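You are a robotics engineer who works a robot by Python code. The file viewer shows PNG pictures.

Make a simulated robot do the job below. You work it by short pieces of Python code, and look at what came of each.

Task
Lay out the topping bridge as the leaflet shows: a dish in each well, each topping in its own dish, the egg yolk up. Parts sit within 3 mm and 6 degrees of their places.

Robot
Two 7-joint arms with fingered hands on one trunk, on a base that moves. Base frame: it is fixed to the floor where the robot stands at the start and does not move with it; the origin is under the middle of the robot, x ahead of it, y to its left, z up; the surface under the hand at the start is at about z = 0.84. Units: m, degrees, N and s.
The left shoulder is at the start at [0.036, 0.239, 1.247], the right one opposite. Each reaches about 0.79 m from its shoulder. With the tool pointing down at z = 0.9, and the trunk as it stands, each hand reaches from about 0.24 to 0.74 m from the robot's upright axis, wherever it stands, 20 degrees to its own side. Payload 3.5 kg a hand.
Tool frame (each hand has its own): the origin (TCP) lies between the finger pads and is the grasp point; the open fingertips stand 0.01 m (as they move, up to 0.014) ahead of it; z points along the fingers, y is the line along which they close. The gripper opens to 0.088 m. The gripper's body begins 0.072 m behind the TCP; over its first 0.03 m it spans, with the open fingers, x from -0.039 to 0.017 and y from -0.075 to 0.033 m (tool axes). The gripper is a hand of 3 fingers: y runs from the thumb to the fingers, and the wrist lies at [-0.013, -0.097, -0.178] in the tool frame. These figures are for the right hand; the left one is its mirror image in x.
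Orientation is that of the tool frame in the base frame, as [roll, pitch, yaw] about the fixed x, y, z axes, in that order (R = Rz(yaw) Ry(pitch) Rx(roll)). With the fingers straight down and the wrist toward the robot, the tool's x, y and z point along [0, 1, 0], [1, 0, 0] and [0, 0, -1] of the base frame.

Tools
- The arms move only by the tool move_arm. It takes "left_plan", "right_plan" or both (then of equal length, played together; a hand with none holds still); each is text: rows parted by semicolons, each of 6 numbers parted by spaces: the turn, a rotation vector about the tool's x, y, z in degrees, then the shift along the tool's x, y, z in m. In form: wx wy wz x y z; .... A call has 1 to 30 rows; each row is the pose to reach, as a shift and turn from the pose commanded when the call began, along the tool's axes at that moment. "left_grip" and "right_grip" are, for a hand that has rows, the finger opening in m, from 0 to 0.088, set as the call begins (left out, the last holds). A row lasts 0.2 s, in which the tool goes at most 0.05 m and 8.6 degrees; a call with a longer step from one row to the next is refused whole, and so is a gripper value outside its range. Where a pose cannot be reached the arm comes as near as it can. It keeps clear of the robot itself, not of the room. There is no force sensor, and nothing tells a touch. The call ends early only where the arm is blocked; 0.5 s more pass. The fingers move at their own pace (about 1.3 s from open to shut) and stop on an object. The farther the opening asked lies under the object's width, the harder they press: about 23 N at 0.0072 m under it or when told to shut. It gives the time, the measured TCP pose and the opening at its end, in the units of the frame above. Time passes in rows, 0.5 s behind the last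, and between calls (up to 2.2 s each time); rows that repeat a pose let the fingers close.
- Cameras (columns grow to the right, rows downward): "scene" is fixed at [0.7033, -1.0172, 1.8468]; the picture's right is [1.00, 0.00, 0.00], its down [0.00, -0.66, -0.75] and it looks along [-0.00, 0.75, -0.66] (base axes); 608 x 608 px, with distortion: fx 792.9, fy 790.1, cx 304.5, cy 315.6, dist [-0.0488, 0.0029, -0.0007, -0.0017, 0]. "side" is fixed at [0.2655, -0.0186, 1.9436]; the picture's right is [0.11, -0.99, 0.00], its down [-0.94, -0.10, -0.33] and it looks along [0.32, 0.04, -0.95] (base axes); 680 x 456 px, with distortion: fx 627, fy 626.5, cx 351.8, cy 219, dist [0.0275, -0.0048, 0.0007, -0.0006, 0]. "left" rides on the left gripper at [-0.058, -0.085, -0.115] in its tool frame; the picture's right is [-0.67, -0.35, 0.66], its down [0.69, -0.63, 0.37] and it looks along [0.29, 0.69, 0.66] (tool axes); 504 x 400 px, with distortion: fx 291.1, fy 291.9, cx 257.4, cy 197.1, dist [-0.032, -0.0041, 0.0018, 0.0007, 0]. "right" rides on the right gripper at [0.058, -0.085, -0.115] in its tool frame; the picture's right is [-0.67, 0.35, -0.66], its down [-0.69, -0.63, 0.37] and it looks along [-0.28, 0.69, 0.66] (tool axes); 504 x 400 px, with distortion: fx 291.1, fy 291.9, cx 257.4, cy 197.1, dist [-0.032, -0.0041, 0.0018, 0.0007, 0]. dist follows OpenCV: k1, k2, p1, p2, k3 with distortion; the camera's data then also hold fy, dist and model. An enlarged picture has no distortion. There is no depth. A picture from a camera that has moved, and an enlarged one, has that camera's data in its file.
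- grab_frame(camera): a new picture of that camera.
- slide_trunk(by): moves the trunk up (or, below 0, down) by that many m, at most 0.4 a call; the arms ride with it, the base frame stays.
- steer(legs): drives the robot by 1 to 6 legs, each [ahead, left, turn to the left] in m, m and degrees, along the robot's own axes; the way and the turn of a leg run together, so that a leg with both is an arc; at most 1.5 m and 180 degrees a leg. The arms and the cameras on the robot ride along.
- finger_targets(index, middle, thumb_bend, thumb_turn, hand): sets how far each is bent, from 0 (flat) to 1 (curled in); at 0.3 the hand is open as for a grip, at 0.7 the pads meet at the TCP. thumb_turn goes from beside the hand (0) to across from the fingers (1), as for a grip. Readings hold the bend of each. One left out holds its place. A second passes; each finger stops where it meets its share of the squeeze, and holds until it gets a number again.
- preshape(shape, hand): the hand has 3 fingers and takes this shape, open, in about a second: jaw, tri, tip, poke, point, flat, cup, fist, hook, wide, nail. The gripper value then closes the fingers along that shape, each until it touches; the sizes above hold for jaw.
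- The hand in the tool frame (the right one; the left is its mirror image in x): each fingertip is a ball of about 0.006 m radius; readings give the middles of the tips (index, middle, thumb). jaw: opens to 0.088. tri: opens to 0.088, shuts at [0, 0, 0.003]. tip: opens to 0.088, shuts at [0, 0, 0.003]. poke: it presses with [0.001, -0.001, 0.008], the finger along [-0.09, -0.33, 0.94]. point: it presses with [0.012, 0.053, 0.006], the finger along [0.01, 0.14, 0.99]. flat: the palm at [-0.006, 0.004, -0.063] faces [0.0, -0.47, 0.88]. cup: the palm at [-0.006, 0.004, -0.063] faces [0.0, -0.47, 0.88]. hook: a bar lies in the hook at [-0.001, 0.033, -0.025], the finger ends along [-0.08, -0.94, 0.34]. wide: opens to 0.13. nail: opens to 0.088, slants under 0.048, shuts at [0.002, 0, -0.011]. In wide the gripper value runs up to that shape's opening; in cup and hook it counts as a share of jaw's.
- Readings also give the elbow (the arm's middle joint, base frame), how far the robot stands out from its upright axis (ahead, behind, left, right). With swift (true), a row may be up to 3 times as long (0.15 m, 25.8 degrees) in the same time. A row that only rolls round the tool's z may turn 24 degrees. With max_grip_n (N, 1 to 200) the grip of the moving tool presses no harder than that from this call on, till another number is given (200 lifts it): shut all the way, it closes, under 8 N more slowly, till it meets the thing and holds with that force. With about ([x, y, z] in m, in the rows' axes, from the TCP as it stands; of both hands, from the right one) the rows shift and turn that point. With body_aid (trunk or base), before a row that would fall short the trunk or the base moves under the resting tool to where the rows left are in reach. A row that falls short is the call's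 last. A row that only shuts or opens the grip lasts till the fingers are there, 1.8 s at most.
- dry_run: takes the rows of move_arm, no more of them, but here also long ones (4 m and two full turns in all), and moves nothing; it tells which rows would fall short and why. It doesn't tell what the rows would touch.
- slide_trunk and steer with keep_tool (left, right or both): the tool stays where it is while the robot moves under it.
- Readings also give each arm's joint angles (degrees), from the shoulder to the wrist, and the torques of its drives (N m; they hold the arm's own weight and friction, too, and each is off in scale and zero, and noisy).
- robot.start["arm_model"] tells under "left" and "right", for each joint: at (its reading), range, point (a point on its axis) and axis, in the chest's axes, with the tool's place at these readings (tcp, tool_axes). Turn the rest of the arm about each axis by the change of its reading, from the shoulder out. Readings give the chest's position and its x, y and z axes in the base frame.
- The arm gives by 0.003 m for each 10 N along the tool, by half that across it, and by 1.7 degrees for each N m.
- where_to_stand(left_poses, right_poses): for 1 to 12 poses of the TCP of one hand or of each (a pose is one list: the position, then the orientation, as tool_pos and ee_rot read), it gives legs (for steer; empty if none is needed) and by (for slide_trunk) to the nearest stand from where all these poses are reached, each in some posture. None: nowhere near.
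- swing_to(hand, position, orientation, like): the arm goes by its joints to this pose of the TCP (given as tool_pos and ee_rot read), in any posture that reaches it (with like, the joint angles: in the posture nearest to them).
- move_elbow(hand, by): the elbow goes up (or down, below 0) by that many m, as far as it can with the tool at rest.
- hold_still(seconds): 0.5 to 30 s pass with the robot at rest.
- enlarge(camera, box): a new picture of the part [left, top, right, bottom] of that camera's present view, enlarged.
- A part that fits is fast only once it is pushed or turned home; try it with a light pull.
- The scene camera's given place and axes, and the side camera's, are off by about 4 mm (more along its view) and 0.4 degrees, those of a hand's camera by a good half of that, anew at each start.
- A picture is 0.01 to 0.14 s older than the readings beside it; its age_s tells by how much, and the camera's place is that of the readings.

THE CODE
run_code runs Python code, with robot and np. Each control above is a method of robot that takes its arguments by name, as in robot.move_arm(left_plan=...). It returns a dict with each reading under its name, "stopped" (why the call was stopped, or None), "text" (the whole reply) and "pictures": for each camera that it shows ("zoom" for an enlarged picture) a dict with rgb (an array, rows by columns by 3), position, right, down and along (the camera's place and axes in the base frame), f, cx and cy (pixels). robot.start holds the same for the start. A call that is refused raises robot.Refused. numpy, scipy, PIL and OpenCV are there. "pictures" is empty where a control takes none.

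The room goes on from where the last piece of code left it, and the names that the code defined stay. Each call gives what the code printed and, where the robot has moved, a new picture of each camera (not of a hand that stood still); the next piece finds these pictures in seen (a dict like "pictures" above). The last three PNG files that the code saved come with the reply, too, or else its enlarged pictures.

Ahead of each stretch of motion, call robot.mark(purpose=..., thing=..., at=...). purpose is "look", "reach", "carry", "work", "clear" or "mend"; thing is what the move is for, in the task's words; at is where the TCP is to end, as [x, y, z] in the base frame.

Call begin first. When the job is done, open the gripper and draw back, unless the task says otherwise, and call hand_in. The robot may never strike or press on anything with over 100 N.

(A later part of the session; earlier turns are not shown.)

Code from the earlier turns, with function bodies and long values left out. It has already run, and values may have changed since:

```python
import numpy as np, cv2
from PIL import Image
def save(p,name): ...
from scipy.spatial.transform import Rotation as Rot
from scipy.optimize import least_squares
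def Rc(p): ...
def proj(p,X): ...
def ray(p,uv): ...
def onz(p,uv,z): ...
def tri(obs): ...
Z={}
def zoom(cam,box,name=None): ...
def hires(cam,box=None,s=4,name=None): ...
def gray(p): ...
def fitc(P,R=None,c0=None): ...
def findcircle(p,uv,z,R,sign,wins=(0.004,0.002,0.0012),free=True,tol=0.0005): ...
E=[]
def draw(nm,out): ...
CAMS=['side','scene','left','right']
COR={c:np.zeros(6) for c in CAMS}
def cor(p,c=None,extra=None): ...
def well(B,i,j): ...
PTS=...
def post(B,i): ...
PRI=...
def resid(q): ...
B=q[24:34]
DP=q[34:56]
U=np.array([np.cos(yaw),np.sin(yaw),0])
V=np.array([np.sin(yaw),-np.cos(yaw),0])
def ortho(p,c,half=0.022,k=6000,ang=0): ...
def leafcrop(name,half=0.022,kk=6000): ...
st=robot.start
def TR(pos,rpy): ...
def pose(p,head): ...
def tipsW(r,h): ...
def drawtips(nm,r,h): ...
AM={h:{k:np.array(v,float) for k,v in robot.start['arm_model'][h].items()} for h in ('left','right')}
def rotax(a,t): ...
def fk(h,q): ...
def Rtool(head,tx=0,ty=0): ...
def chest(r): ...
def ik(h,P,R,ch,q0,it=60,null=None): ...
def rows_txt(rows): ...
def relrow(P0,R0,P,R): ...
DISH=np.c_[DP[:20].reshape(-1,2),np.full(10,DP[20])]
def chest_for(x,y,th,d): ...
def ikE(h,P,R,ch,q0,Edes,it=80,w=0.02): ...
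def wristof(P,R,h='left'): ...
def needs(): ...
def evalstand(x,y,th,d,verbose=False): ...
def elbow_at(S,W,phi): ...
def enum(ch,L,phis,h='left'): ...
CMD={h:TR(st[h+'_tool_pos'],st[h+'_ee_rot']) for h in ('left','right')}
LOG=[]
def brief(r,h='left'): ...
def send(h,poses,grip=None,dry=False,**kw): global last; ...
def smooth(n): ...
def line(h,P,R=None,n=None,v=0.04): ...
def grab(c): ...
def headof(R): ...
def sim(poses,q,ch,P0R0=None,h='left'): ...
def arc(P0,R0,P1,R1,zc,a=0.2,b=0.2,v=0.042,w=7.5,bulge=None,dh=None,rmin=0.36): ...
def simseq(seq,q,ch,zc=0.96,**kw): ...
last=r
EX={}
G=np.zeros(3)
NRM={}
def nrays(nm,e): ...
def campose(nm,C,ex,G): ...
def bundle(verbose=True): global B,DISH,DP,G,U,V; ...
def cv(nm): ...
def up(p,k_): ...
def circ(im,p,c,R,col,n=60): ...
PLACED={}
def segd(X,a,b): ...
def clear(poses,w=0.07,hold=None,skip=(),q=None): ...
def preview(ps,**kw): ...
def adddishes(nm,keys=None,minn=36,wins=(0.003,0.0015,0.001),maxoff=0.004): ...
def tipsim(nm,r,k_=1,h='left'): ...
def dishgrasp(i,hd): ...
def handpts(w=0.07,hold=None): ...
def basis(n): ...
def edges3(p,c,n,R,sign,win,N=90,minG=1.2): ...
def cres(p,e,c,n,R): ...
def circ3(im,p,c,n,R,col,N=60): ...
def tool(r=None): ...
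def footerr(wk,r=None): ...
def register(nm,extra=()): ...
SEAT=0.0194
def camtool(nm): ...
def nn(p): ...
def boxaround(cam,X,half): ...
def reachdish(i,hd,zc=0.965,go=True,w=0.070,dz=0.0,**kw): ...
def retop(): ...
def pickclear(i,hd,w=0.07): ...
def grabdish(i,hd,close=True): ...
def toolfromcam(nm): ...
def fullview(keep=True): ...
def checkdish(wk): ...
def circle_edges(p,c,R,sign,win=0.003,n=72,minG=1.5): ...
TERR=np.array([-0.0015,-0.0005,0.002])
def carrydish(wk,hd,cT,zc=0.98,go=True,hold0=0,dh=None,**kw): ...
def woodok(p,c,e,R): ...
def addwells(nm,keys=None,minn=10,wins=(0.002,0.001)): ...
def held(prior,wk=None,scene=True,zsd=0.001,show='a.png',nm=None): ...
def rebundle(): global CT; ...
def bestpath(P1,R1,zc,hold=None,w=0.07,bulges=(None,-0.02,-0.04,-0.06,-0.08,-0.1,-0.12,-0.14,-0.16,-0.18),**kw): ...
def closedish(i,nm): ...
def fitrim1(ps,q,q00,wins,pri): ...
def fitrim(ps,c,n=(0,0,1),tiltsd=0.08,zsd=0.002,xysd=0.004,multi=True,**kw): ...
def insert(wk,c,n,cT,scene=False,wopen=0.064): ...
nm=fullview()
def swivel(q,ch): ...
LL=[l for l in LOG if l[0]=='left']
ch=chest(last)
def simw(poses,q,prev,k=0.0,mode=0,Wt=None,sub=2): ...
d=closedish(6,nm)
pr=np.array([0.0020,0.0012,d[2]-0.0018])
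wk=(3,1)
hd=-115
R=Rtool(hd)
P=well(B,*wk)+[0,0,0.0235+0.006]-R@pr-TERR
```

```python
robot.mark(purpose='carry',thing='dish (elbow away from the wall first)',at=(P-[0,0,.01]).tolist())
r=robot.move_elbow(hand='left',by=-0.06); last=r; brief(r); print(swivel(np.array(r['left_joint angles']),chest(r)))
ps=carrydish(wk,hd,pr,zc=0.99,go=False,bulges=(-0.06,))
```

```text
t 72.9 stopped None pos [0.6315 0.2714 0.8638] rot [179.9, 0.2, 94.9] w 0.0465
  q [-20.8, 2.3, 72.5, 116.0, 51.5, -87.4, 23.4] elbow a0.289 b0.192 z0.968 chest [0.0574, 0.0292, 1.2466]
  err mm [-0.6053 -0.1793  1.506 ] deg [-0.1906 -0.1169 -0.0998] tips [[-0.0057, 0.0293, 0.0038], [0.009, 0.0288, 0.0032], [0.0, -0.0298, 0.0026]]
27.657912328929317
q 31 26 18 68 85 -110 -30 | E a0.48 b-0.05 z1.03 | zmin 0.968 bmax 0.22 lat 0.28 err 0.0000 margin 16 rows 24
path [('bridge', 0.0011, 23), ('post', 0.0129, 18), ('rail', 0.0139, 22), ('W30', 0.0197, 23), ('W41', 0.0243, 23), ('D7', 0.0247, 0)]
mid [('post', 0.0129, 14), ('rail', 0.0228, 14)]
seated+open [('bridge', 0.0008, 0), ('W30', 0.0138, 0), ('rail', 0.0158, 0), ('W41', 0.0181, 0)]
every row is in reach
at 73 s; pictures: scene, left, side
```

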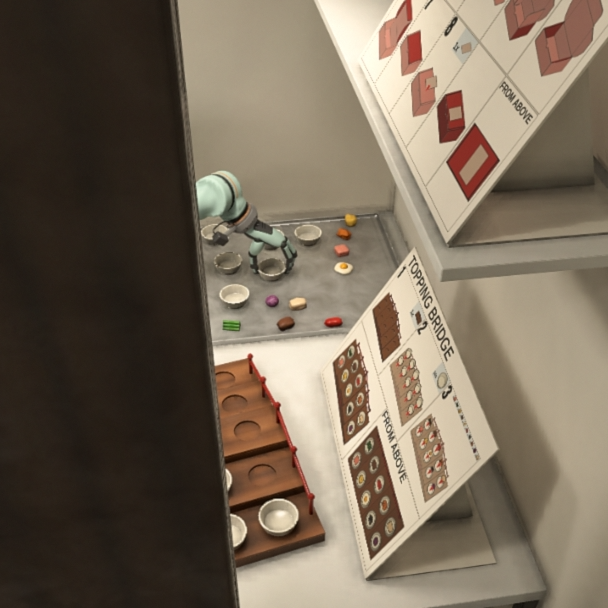

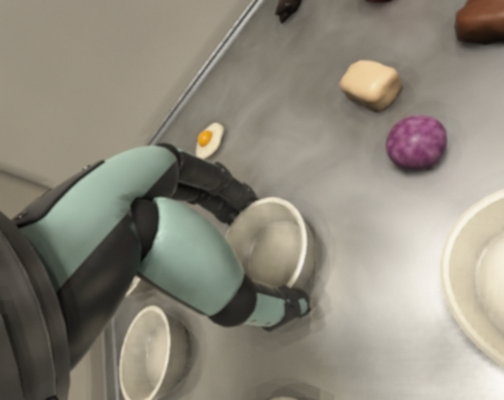

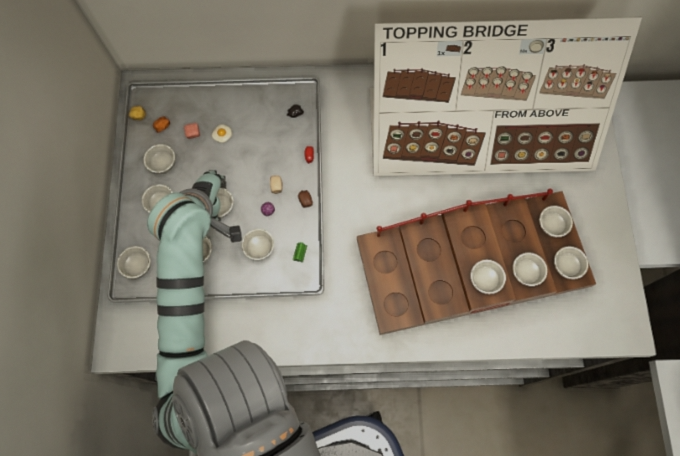

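```python
ps=carrydish(wk,-122,pr,zc=0.992,bulges=(-0.07,))
c,n,cT=held(pr,wk,scene=True,zsd=0.001)
```

```text
q 34 28 17 64 89 -113 -35 | E a0.49 b-0.06 z1.04 | zmin 0.968 bmax 0.22 lat 0.28 err 0.0000 margin 15 rows 25
path [('bridge', 0.0011, 24), ('rail', 0.0107, 23), ('post', 0.0138, 19), ('W30', 0.0166, 24), ('D7', 0.0247, 0), ('W41', 0.0258, 24)]
mid [('post', 0.0138, 15), ('rail', 0.0237, 15)]
seated+open [('bridge', 0.0036, 0), ('W30', 0.0093, 0), ('rail', 0.0128, 0), ('post', 0.021, 0)]
every row is in reach
t 78.9 stopped None pos [ 0.6369 -0.259   0.9006] rot [-179.9, -0.1, -32.1] w 0.0449
  q [33.1, 28.3, 17.8, 67.1, 91.3, -115.6, -32.8] elbow a0.488 b-0.059 z1.036 chest [0.0586, 0.0264, 1.2445]
  err mm [-1.0931  1.3178  0.8432] deg [ 0.0317 -0.1378 -0.0999] tips [[-0.0039, 0.0291, 0.0034], [0.01, 0.0293, 0.0035], [0.0, -0.0298, 0.0026]]
  H33 (3, 1) [-0.4453 -1.3771] 23
H33 ex [ 0.71    0.5077 -0.2684] [-0.0496  0.0634 -0.0081]
held: tool mm [ 2.4582  0.4569 -6.1214] tilt [ 1.0386 -2.0285] [130]
  hand only: foot diff [ 0.0357 -0.4512 -0.3498]
foot err mm [1.6794 2.8851 6.2948] rim over seat 10.37623920737904
at 79 s; pictures: scene, left, side, a.png
```

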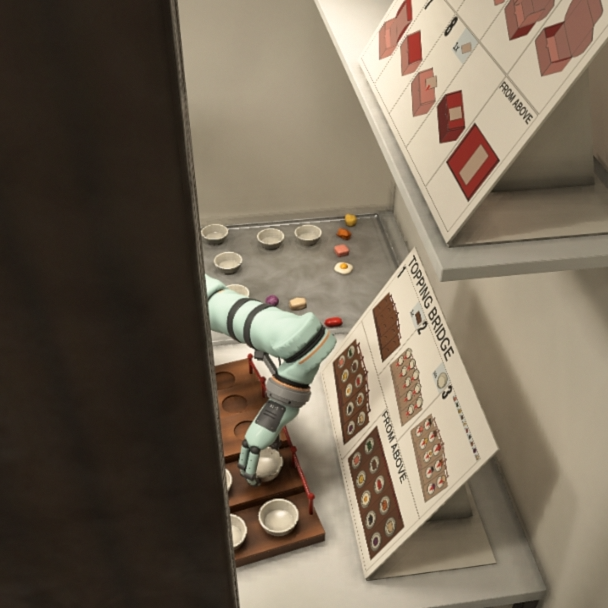

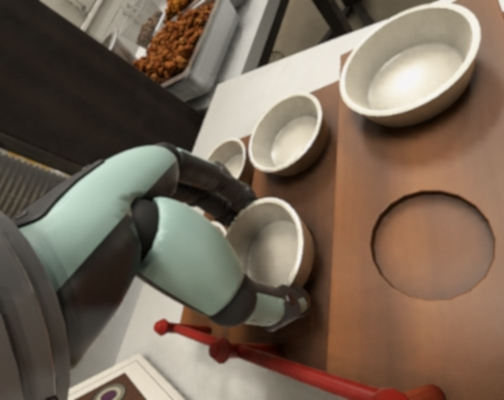

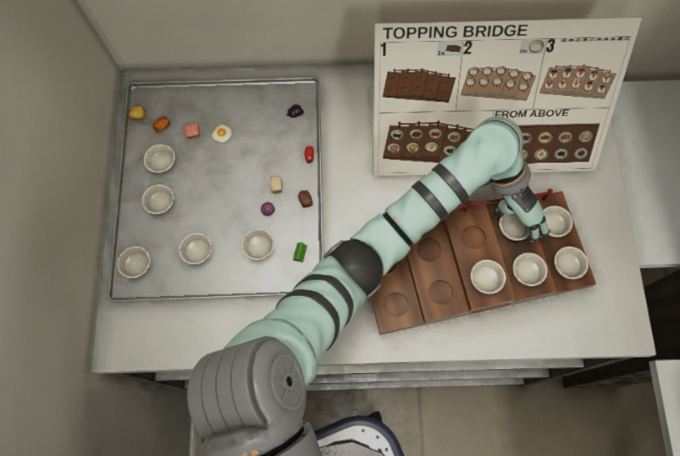

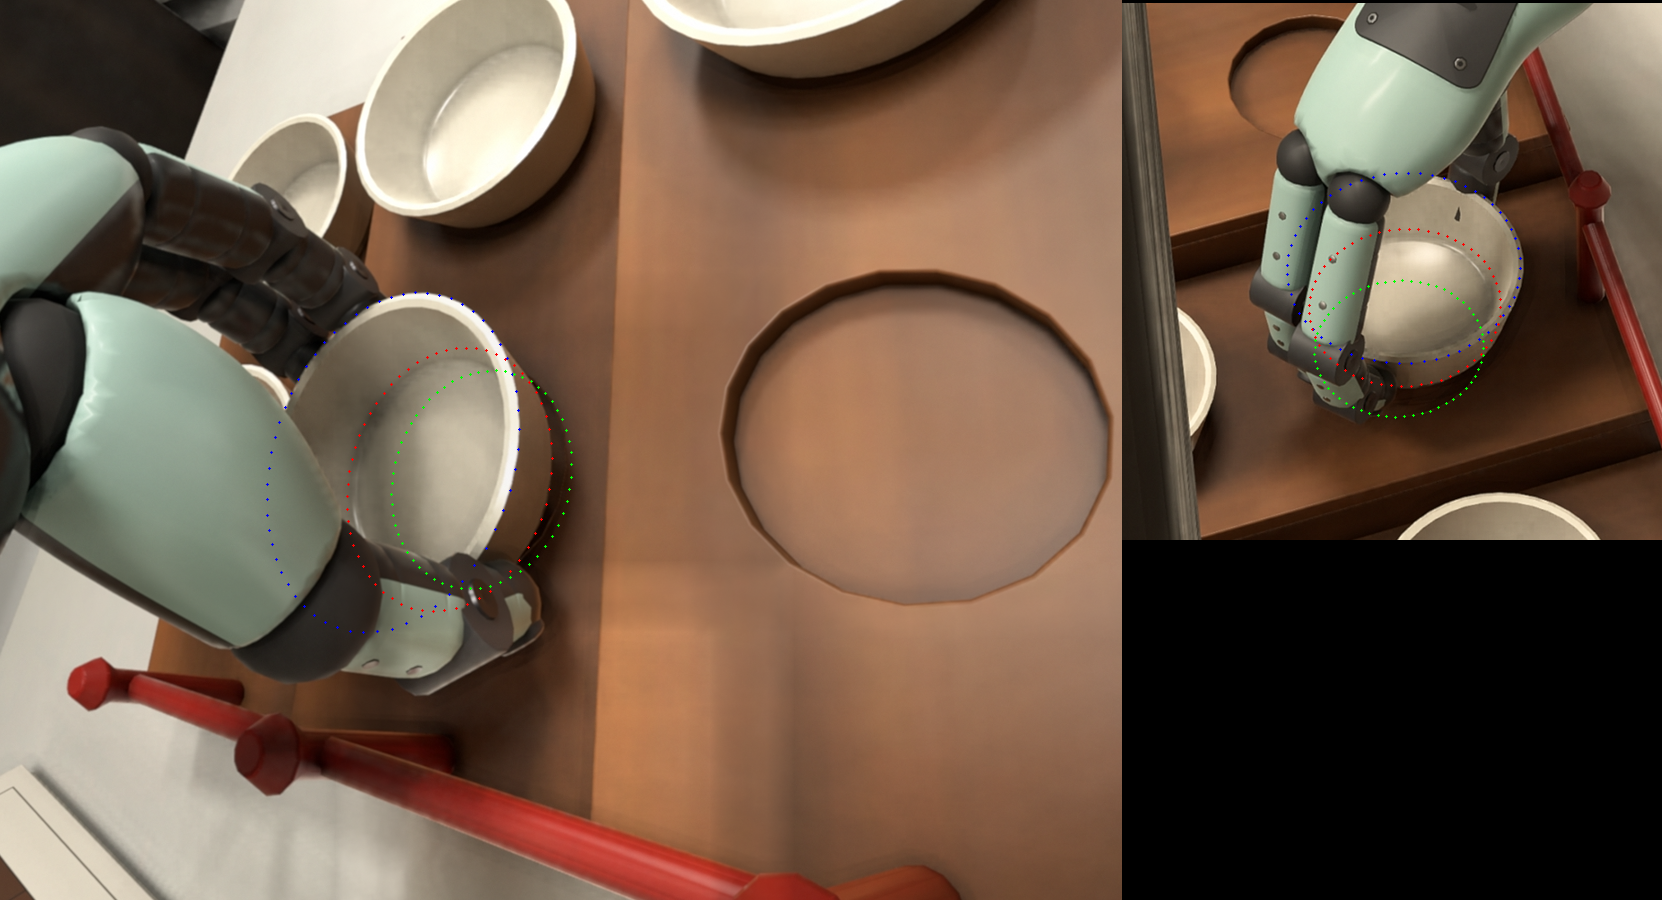

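```python
E[:]=[x for x in E if x[0]!='H33']; EX.pop('H33')
p=cv('H33'); im=p['rgb'].copy()
for k in ((2,1),(3,1)): circ(im,p,well(B,*k),B[7],(0,255,0),120)
for k,c_ in PLACED.items(): circ(im,p,c_,0.029,(0,0,255),120)
for i in (2,3,4): u=proj(p,post(B,i))[0]; cv2.drawMarker(im,(int(u[0]),int(u[1])),(255,255,0))
Image.fromarray(im).save('a.png')
```

```text
at 79 s; pictures: a.png
```

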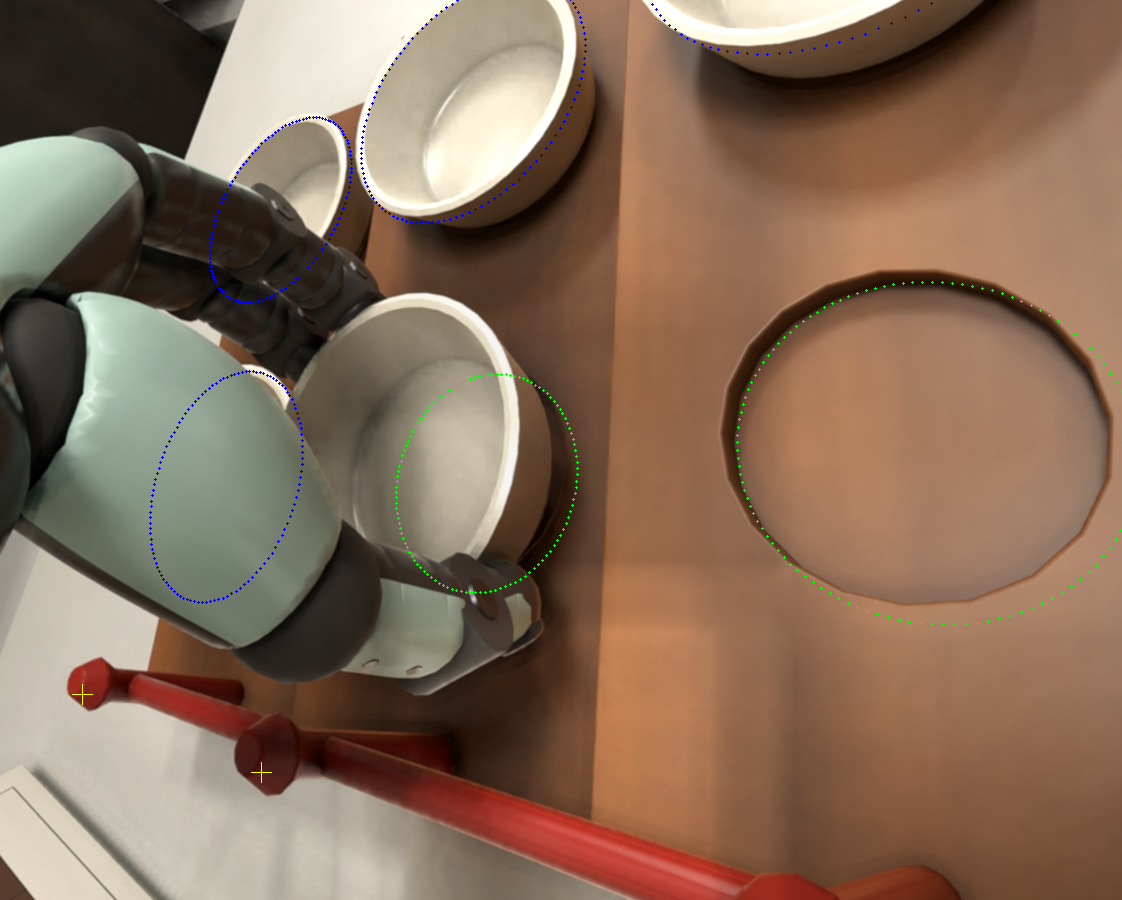

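```python
OFF={k:c_-well(B,*k) for k,c_ in PLACED.items()}
PEX=np.r_[[0.0006]*3,[np.radians(0.07)]*3]
def lm(k,B_=None,DP_=None):
    B_=B if B_ is None else B_; DP_=DP if DP_ is None else DP_
    if k[0]=='d': return np.r_[DP_[2*k[1]:2*k[1]+2],DP_[20]],DP_[21]
    if k[0]=='w': return well(B_,k[1],k[2]),B_[7]
    return well(B_,k[1],k[2])+OFF[k[1:]],DP_[21]
def bundle(verbose=True):
    global B,DP,G,DISH,U,V
    views=sorted({nm for nm,_,_ in E if Z[nm]['cam'] in('left','right')})
    def res(q):
        C={c:q[6*i:6*i+6] for i,c in enumerate(CAMS)}; B=q[24:34]; DP=q[34:56]; G=q[56:59]
        ex={v:q[59+6*i:65+6*i] for i,v in enumerate(views)}
        r=[C[c]/PRI[c] for c in CAMS]+[G/[.002,.002,.004]]+[ex[v]/PEX for v in views]; P={}
        for nm,k,e in E:
            if nm not in P: P[nm]=campose(nm,C,ex.get(nm),G)
            c,R=lm(k,B,DP); o,Rm=P[nm]; v=nrays(nm,e)@Rm; X=o[:2]+v[:,:2]*((c[2]-o[2])/v[:,2])[:,None]
            r.append((np.linalg.norm(X-c[:2],axis=1)-R)/0.0005)
        for nm,i,uv in PTS:
            o,Rm=P[nm]; c=Rm@(post(B,i)-o); p=Z[nm]; r.append((p['f']*c[:2]/c[2]+[p['cx'],p['cy']]-uv)/1.5)
        return np.concatenate(r)
    NRM.clear()
    q0=np.concatenate([COR[c] for c in CAMS]+[B,DP,G]+[EX.get(v,np.zeros(6)) for v in views])
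    s=least_squares(res,q0,x_scale=0.001,method='lm'); q=s.x; sd=np.sqrt(np.diag(np.linalg.inv(s.jac.T@s.jac)))
    for i,c in enumerate(CAMS): COR[c]=q[6*i:6*i+6]
    B=q[24:34];DP=q[34:56];G=q[56:59]
    for i,v in enumerate(views): EX[v]=q[59+6*i:65+6*i]
    DISH=np.c_[DP[:20].reshape(-1,2),np.full(10,DP[20])]
    U=np.array([np.cos(B[2]),np.sin(B[2]),0]); V=np.array([np.sin(B[2]),-np.cos(B[2]),0])
    for k in PLACED: PLACED[k]=well(B,*k)+OFF[k]
    retop()
    print('left',COR['left'][:3]*1000,np.degrees(COR['left'][3:]),'sd',sd[12:15]*1000,'\nB',B[:7],'sd',sd[[24,25,29]]*1000,'rim',DP[20],'rms',np.std(s.fun))
    if verbose: print({v:np.round(EX[v][:3]*1000,1).tolist() for v in views})
def register(nm,extra=()):
    obs=[(k,e) for n,k,e in E if n==nm]
    def f(ex):
        p=cor(Z[nm],extra=ex); r=[ex/PEX]
        for k,e in obs:
            c,R=lm(k); r.append(cres(p,e,c,np.array([0,0,1.]),R)/0.0005)
        return np.concatenate(r)
    s=least_squares(f,np.zeros(6),x_scale=0.001); EX[nm]=s.x; print(nm,'ex',EX[nm][:3]*1000,np.degrees(EX[nm][3:]),'rms',round(np.std(s.fun),2),len(obs))
def addplaced(nm,wins=(0.003,0.0015,0.001),minn=26,maxoff=0.004,keys=None):
    p=cv(nm)
    for k,c in PLACED.items():
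        if k not in OFF or (keys is not None and k not in keys) or (c-p['position'])@p['along']<0.06: continue
        r_=findcircle(p,proj(p,c)[0],c[2],DP[21],-1,wins=wins,free=False,tol=0.0003)
        if r_ is not None and len(r_[2])>=minn and np.linalg.norm(r_[0]-c)<maxoff: E.append((nm,('p',)+k,r_[2])); print('  placed',k,(r_[0]-c)[:2]*1000,len(r_[2]))
p=cv('H33'); r_=findcircle(p,(917,436),well(B,2,1)[2],B[7],1,wins=(0.002,0.001),free=False,tol=0.0004); print((r_[0]-well(B,2,1))*1000,len(r_[2]))
E.append(('H33',('w',2,1),r_[2])); register('H33'); addplaced('H33',wins=(0.002,0.001)); register('H33')
for v in ('H23','H28'): addplaced(v,wins=(0.001,0.001),keys=[(4,1),(4,0)]+([(3,0)] if v=='H28' else []))
bundle()
```

```text
[-1.2332 -2.6254  0.    ] 66
H33 ex [ 1.4864  1.5441 -1.2492] [-0.0463  0.0606  0.0171] rms 0.53 1
  placed (4, 0) [0.182  0.7739] 37
  placed (3, 0) [0.1864 0.5233] 50
H33 ex [ 1.2771  1.4511 -1.6449] [-0.0445  0.0303  0.0132] rms 0.39 3
  placed (4, 1) [-0.1025 -0.089 ] 48
  placed (4, 0) [-0.0261 -0.0539] 70
  placed (4, 1) [-0.1095  0.0509] 35
  placed (3, 0) [-0.0584 -0.0486] 71
left [ 1.4393 -0.6319 -1.7501] [0.0529 0.3547 0.0055] sd [0.8973 0.5766 0.9545] 
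B [ 0.5736 -0.2031  0.3409  0.0779  0.0779  0.86    0.018 ] sd [0.3543 0.3521 1.3555] rim 0.8675218919668622 rms 0.2682781572785638
{'G12': [0.3, -0.7, 0.2], 'G20': [-0.5, -0.3, 0.5], 'G26': [-0.1, 0.5, -0.1], 'G31': [-0.7, -0.7, -0.2], 'H1': [0.4, 1.0, -0.4], 'H16': [0.5, -0.9, -0.6], 'H2': [-0.2, 0.2, -0.1], 'H23': [0.6, 0.1, 0.9], 'H28': [-0.5, -0.1, -0.4], 'H3': [-0.2, -0.1, 0.1], 'H33': [0.5, 0.5, -0.3], 'H4': [0.1, -0.2, 0.4], 'L0': [0.4, 0.2, 0.5], 'L1': [-1.1, -0.4, -0.1], 'L2': [0.5, 0.8, -0.4], 'R0': [0.4, 0.4, 0.3], 'R1': [-0.4, -0.2, -0.4]}
at 79 s; pictures: none, as the robot has not moved
```

```python
def held(prior,wk=None,scene=True,zsd=0.001,show='a.png',nm=None,keep=True):
    if nm is None:
        nm=nn('H'); hires('left',[130,60,504,400],3,nm)
        for it in range(2):
            E[:]=[x for x in E if x[0]!=nm]
            addwells(nm,keys=[(i,j) for i in range(5) for j in range(2) if (i,j) not in PLACED and abs(i-wk[0])<=2 and (it or (i,j)!=wk)],wins=(0.0025,0.0012) if it==0 else (0.001,0.0008),minn=20 if it==0 else 12)
            addplaced(nm,wins=(0.0025,0.0012) if it==0 else (0.001,0.0008)); register(nm)
    P,R=toolfromcam(nm); vs=[nm]
    if scene:
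        sn=nn('sc'); hires('scene',boxaround('scene',P,45),6,sn); vs.append(sn)
    c,n,inl=fitrim([cv(v) for v in vs],P+R@prior,zsd=zsd)
    print('held: tool mm',R.T@(c-P)*1000,'tilt',np.degrees(n[:2]),[len(i) for i in inl])
    ims=[]
    for v in vs:
        p=cv(v); im=p['rgb'].copy(); circ3(im,p,c,n,0.029,(0,0,255)); circ3(im,p,c-n*0.0166,n,0.024,(255,0,0)); circ(im,p,well(B,*wk),B[7],(0,255,0))
        for n_,k,e in E:
            if n_==v:
                for u in e: cv2.circle(im,(int(u[0]),int(u[1])),1,(255,255,0),-1)
        ims.append(im if v==nm else np.pad(im,((0,ims[0].shape[0]-im.shape[0]),(0,0),(0,0))))
    if show: Image.fromarray(np.hstack(ims)).save(show)
    if not keep: E[:]=[x for x in E if x[0]!=nm]
    print('foot err mm',(c-0.0235*n-well(B,*wk))*1000,'rim over seat',(c[2]-well(B,*wk)[2]-SEAT)*1000)
    return c,n,R.T@(c-P)
import io,contextlib
def quiet(f,*a,**k):
    b=io.StringIO()
    with contextlib.redirect_stdout(b): o=f(*a,**k)
    print('\n'.join(l for l in b.getvalue().split('\n') if l and not l.startswith('  '))); return o
def insert(wk,c,n,cT,scene=False,wopen=0.064):
    e=c-0.0235*n-well(B,*wk); e[:2]=0.7*e[:2]+0.3*(c-well(B,*wk))[:2]; dz=c[2]-well(B,*wk)[2]-SEAT+0.0006
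    P0,R0=CMD['left']; lat=np.array([-e[0],-e[1],0])*1.05
    ps=[(P0+lat*a-[0,0,dz*b],R0) for a,b in ((0.8,0.1),(1,0.35),(1,0.72),(1,1))]
    send('left',ps)
    c,n,cT2=quiet(held,cT,wk,scene=scene,zsd=0.001,keep=False)
    ok=abs(c[2]-well(B,*wk)[2]-SEAT)<0.0018 and np.linalg.norm(n[:2])<0.06
    print('seated',ok)
    if ok:
        robot.mark(purpose='clear',thing='dish',at=(CMD['left'][0]+[0,0,0.06]).tolist())
        send('left',[CMD['left']],grip=wopen)
        c,n,cT2=quiet(held,cT2,wk,scene=scene,zsd=0.001,keep=False)
        PLACED[wk]=np.r_[c[:2],well(B,*wk)[2]+SEAT]; OFF[wk]=PLACED[wk]-well(B,*wk)
    return ok
def checkdish(wk):
    c=well(B,*wk)+[0,0,SEAT]; a=nn('cs'); hires('side',boxaround('side',c,28),6,a); p=cv(a)
    r_=findcircle(p,proj(p,c)[0],c[2],DP[21],-1,wins=(0.003,0.0015,0.001),free=True,tol=0.0004)
    print('dish',wk,'side: off mm',(r_[0]-c)[:2]*1000,'R',round(r_[1],5),len(r_[2]))
    if len(r_[2])>45: PLACED[wk]=r_[0]; OFF[wk]=r_[0]-well(B,*wk)
    return r_[0]
c,n,cT=held(pr,wk,scene=True,nm='H33')
```

```text
held: tool mm [ 1.9826  0.7265 -5.5367] tilt [ 0.6994 -1.5137] [153]
foot err mm [2.4897 3.2169 5.506 ] rim over seat 9.59607453677666
at 79 s; pictures: a.png
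```

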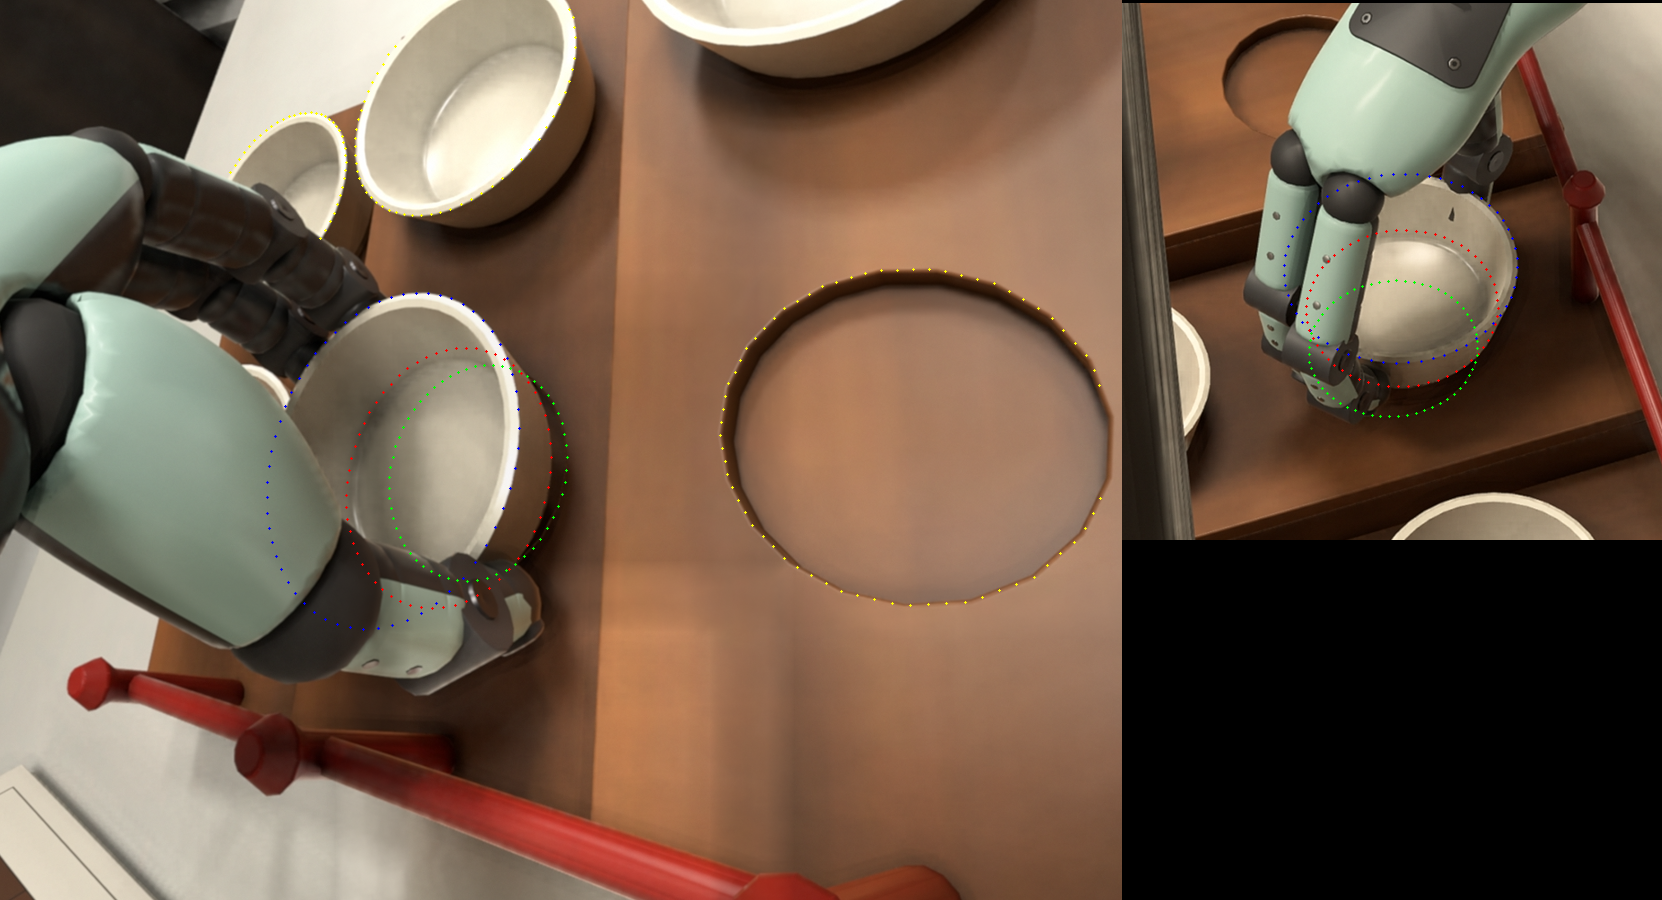

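```python
insert(wk,c,n,cT,scene=True)
```

```text
t 80.0 stopped None pos [ 0.6345 -0.2616  0.8918] rot [-179.9, -0.1, -32.1] w 0.0449
  q [33.0, 27.5, 17.6, 65.9, 89.7, -113.6, -34.8] elbow a0.483 b-0.059 z1.034 chest [0.0585, 0.0266, 1.2446]
  err mm [-0.7886  1.9     2.2393] deg [ 0.0317 -0.1378 -0.0999] tips [[-0.0039, 0.0291, 0.0034], [0.01, 0.0293, 0.0035], [0.0, -0.0298, 0.0026]]
H36 ex [ 0.5408  0.74   -0.5825] [-0.0546  0.0192 -0.0344] rms 0.23 4
H36 ex [ 0.5373  0.7247 -0.5455] [-0.0591  0.0236 -0.0297] rms 0.22 4
held: tool mm [ 1.6387  0.9349 -5.6087] tilt [-0.1295 -0.1531] [149]
foot err mm [-0.1151 -0.0787 -4.04  ] rim over seat 0.05988685128929805
seated True
t 81.2 stopped None pos [ 0.6344 -0.2617  0.8914] rot [-179.9, -0.1, -32.1] w 0.0628
  q [33.0, 27.5, 17.6, 65.9, 89.6, -113.6, -34.8] elbow a0.483 b-0.062 z1.033 chest [0.0585, 0.0265, 1.2446]
  err mm [-0.8886  1.8     1.8393] deg [ 0.0317 -0.1378 -0.0999] tips [[-0.0051, 0.0373, 0.0032], [0.0084, 0.0382, 0.0042], [-0.0001, -0.0383, 0.0034]]
H38 ex [ 0.5301  0.6136 -0.6396] [-0.0606  0.0109 -0.0305] rms 0.22 4
H38 ex [ 0.5301  0.6024 -0.6275] [-0.0659  0.0122 -0.0289] rms 0.22 4
held: tool mm [ 1.8586  0.7831 -5.8907] tilt [ 0.1174 -0.0133] [158]
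foot err mm [-0.1243 -0.198  -4.0792] rim over seat 0.020763121972605658
at 81 s; pictures: scene, left, side, a.png
```

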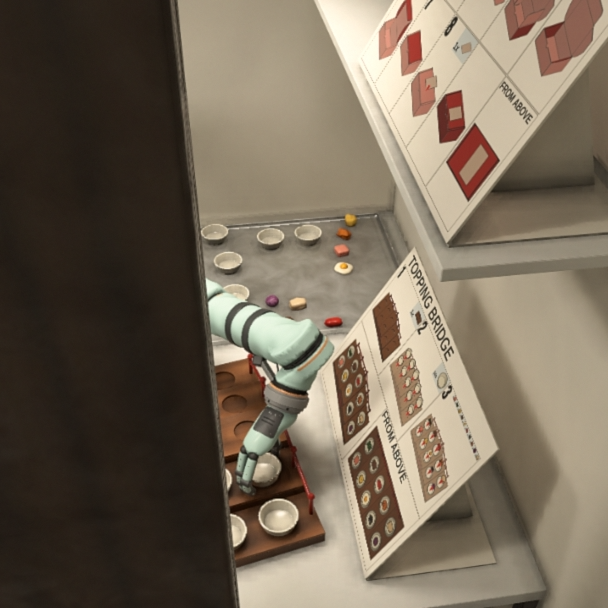

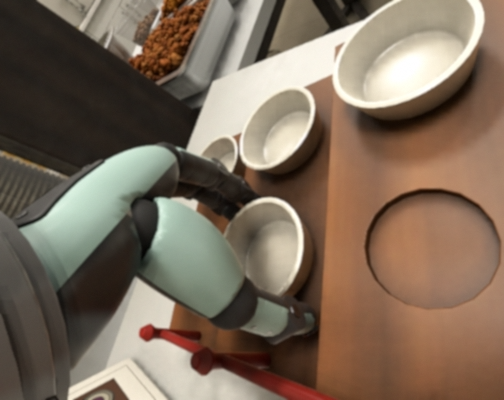

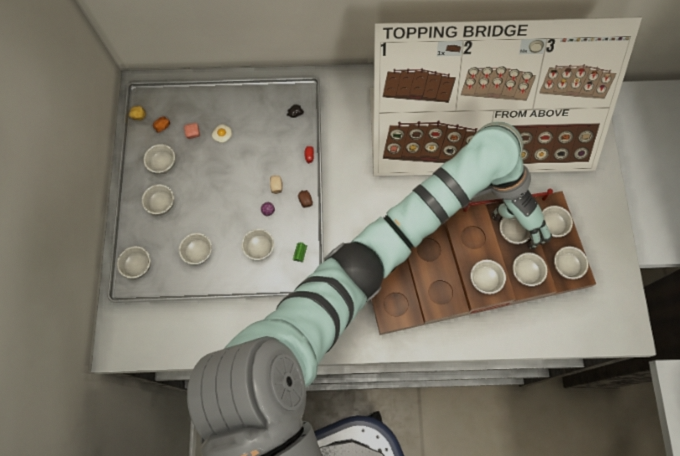

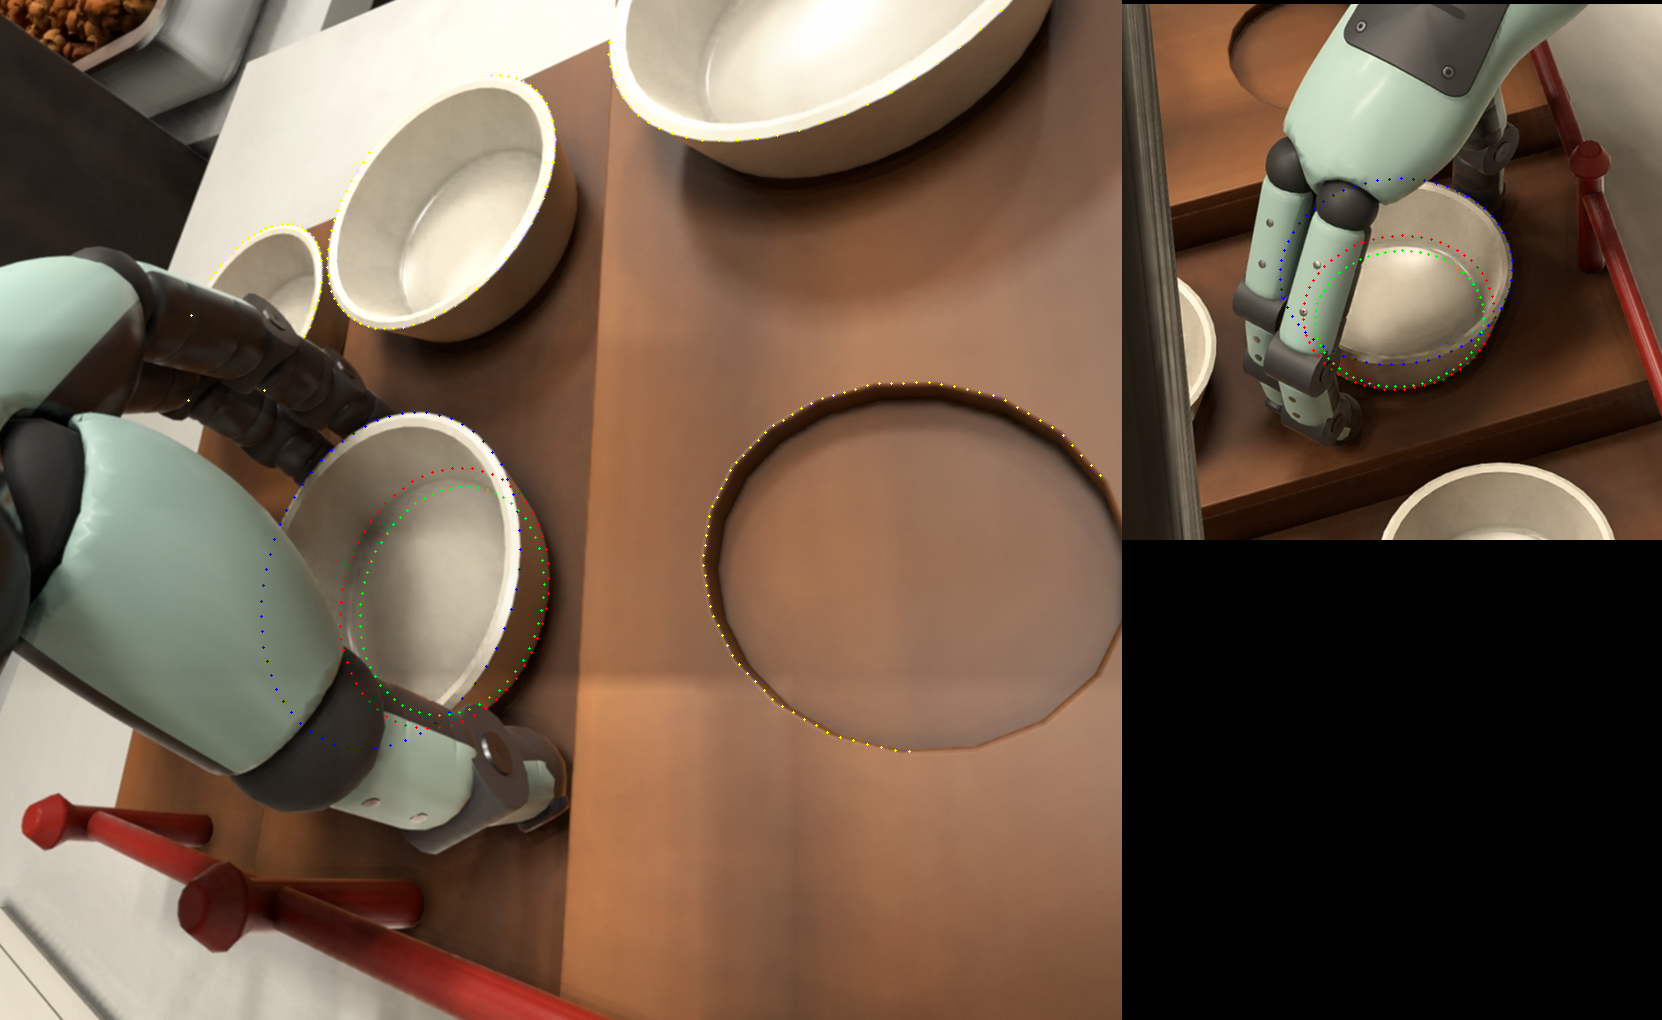

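```python
def reachdish(i,hd,zc=0.965,go=True,w=0.070,dz=0.0,a=0.16,b=0.18,**kw):
    P,R=dishgrasp(i,hd); P=P+[0,0,dz-0.001]
    ps=bestpath(P,R,zc,w=w,a=a,b=b,**kw)
    q,t=sim(ps,np.array(last['left_joint angles']),chest(last),CMD['left']); print(t,'swivel',round(swivel(q,chest(last))))
    print('ends',clear(ps,w=w,skip=('D%d'%i,))[:7]); print('mid',clear(ps[4:-4],w=w)[:4])
    if len(ps)>30: print('too long'); return ps
    t=send('left',ps,dry=True).split('\n')[0]; print(t)
    if go and t.startswith('every'):
        robot.mark(purpose='reach',thing='dish',at=P.tolist()); send('left',ps,grip=w)
    return ps
def arc_w(w):
    def f(*a,**k): k['w']=w; return _arc(*a,**k)
    return f
_arc=arc; arc=arc_w(8.2)
ps=reachdish(4,45,zc=0.975,w=0.067,go=False); print(np.array([np.r_[p,headof(R)] for p,R in ps]))
```

```text
q -19 22 73 89 32 -87 60 | E a0.39 b0.22 z1.00 | zmin 0.989 bmax 0.22 lat 0.37 err 0.0000 margin 20 rows 28 swivel 31
ends [('post', -0.0036, 3), ('W31', 0.0039, 0), ('rail', 0.0063, 3), ('bridge', 0.0064, 0), ('table', 0.0095, 27), ('W30', 0.0105, 0), ('D5', 0.0158, 27)]
mid [('post', 0.0159, 1), ('rail', 0.0246, 0)]
every row is in reach
[[   0.6353   -0.2635    0.8963 -122.    ]
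 [   0.6353   -0.2635    0.911  -122.    ]
 [   0.6385   -0.2484    0.9331 -118.9834]
 [   0.645    -0.2126    0.9474 -111.54  ]
 [   0.6502   -0.1774    0.9569 -103.8465]
 [   0.6541   -0.1442    0.9637  -96.153 ]
 [   0.6571   -0.1127    0.9687  -88.4595]
 [   0.6594   -0.0828    0.9721  -80.7661]
 [   0.6613   -0.0544    0.9742  -73.0726]
 [   0.6632   -0.0272    0.975   -65.3791]
 [   0.6651   -0.001     0.975   -57.6856]
 [   0.6672    0.0246    0.975   -49.9922]
 [   0.6697    0.0497    0.975   -42.2987]
 [   0.6727    0.0746    0.975   -34.6052]
 [   0.676     0.0998    0.975   -26.9117]
 [   0.6799    0.1254    0.975   -19.2183]
 [   0.684     0.1518    0.975   -11.5248]
 [   0.6884    0.1793    0.975    -3.8313]
 [   0.6929    0.2081    0.9737    3.8622]
 [   0.6972    0.2386    0.9705   11.5556]
 [   0.7012    0.2708    0.9652   19.2491]
 [   0.7044    0.3051    0.9574   26.9426]
 [   0.7067    0.3416    0.9459   34.6211]
 [   0.7076    0.377     0.9289   41.6664]
 [   0.7076    0.3945    0.9064   45.    ]
 [   0.7076    0.3945    0.8839   45.    ]
 [   0.7076    0.3945    0.8693   45.    ]
 [   0.7076    0.3945    0.8625   45.    ]]
at 81 s; pictures: scene, side
```

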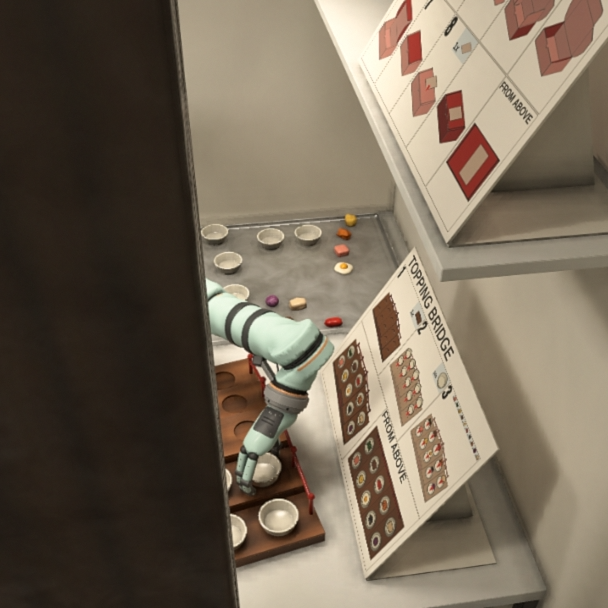

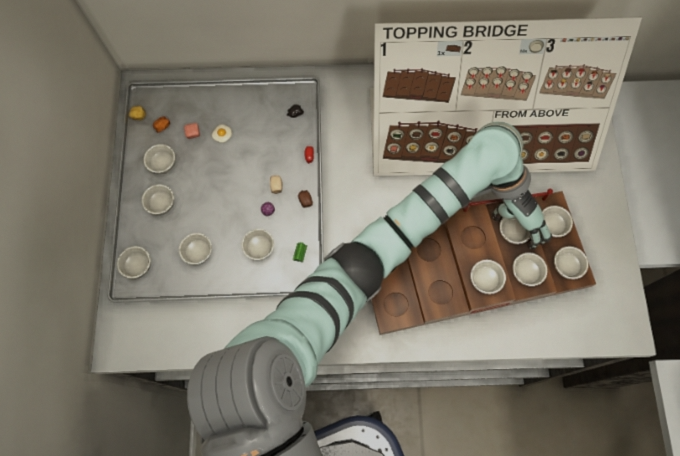

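```python
_clear=clear
def clear(poses,**kw):
    d=[poses[0]]
    for (Pa,Ra),(Pb,Rb) in zip(poses[:-1],poses[1:]):
        rv=Rot.from_matrix(Ra.T@Rb).as_rotvec(); d+=[(Pa+(Pb-Pa)*s,Ra@Rot.from_rotvec(rv*s).as_matrix()) for s in (1/3,2/3,1)]
    return [(k,v,round(n/3,1)) for k,v,n in _clear(d,**kw)]
def midok(ps,lim=0.01,n0=3,n1=3,**kw):
    c=clear(ps[n0:len(ps)-n1],**kw); return (not c) or c[0][1]>=lim
ps=reachdish(4,45,zc=0.985,w=0.067,go=False,a=0.27)
if midok(ps,w=0.067) and len(ps)<=30:
    robot.mark(purpose='reach',thing='dish',at=ps[-1][0].tolist()); send('left',ps,grip=0.067)
    nm=fullview(); checkdish((3,1)); P,R=toolfromcam(nm); print('dish in tool',R.T@(DISH[4]-P)*1000); save(Z[nm],'a.png')
```

```text
q -19 22 72 89 32 -87 61 | E a0.39 b0.22 z1.00 | zmin 0.992 bmax 0.22 lat 0.37 err 0.0000 margin 19 rows 29 swivel 31
ends [('W31', 0.0039, 0.0), ('bridge', 0.0064, 0.0), ('rail', 0.0064, 0.7), ('table', 0.0095, 28.0), ('W30', 0.0106, 0.0), ('D5', 0.0158, 28.0), ('orange', 0.0189, 28.0)]
mid [('post', 0.0268, 0.3)]
every row is in reach
t 88.0 stopped None pos [0.7069 0.3948 0.8645] rot [-179.9, 0.2, 134.8] w 0.066
  q [-19.7, 22.3, 73.3, 89.8, 33.1, -87.8, 60.9] elbow a0.385 b0.217 z0.998 chest [0.0581, 0.0294, 1.2455]
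  err mm [-0.7     0.3172  1.9781] deg [-0.2123 -0.0703 -0.2002] tips [[-0.0045, 0.0391, 0.0029], [0.0095, 0.0386, 0.0031], [0.0004, -0.0404, 0.0012]]
G40 4 [1.4378 2.4359] 38
G40 ex [ 1.5048  1.0877 -0.6648] [-0.0366  0.0402 -0.0084] rms 0.56 1
dish (3, 1) side: off mm [-0.1012 -0.2657] R 0.02896 72
dish in tool [ 1.2682  0.8878 -3.6209]
at 88 s; pictures: scene, left, side, a.png
```

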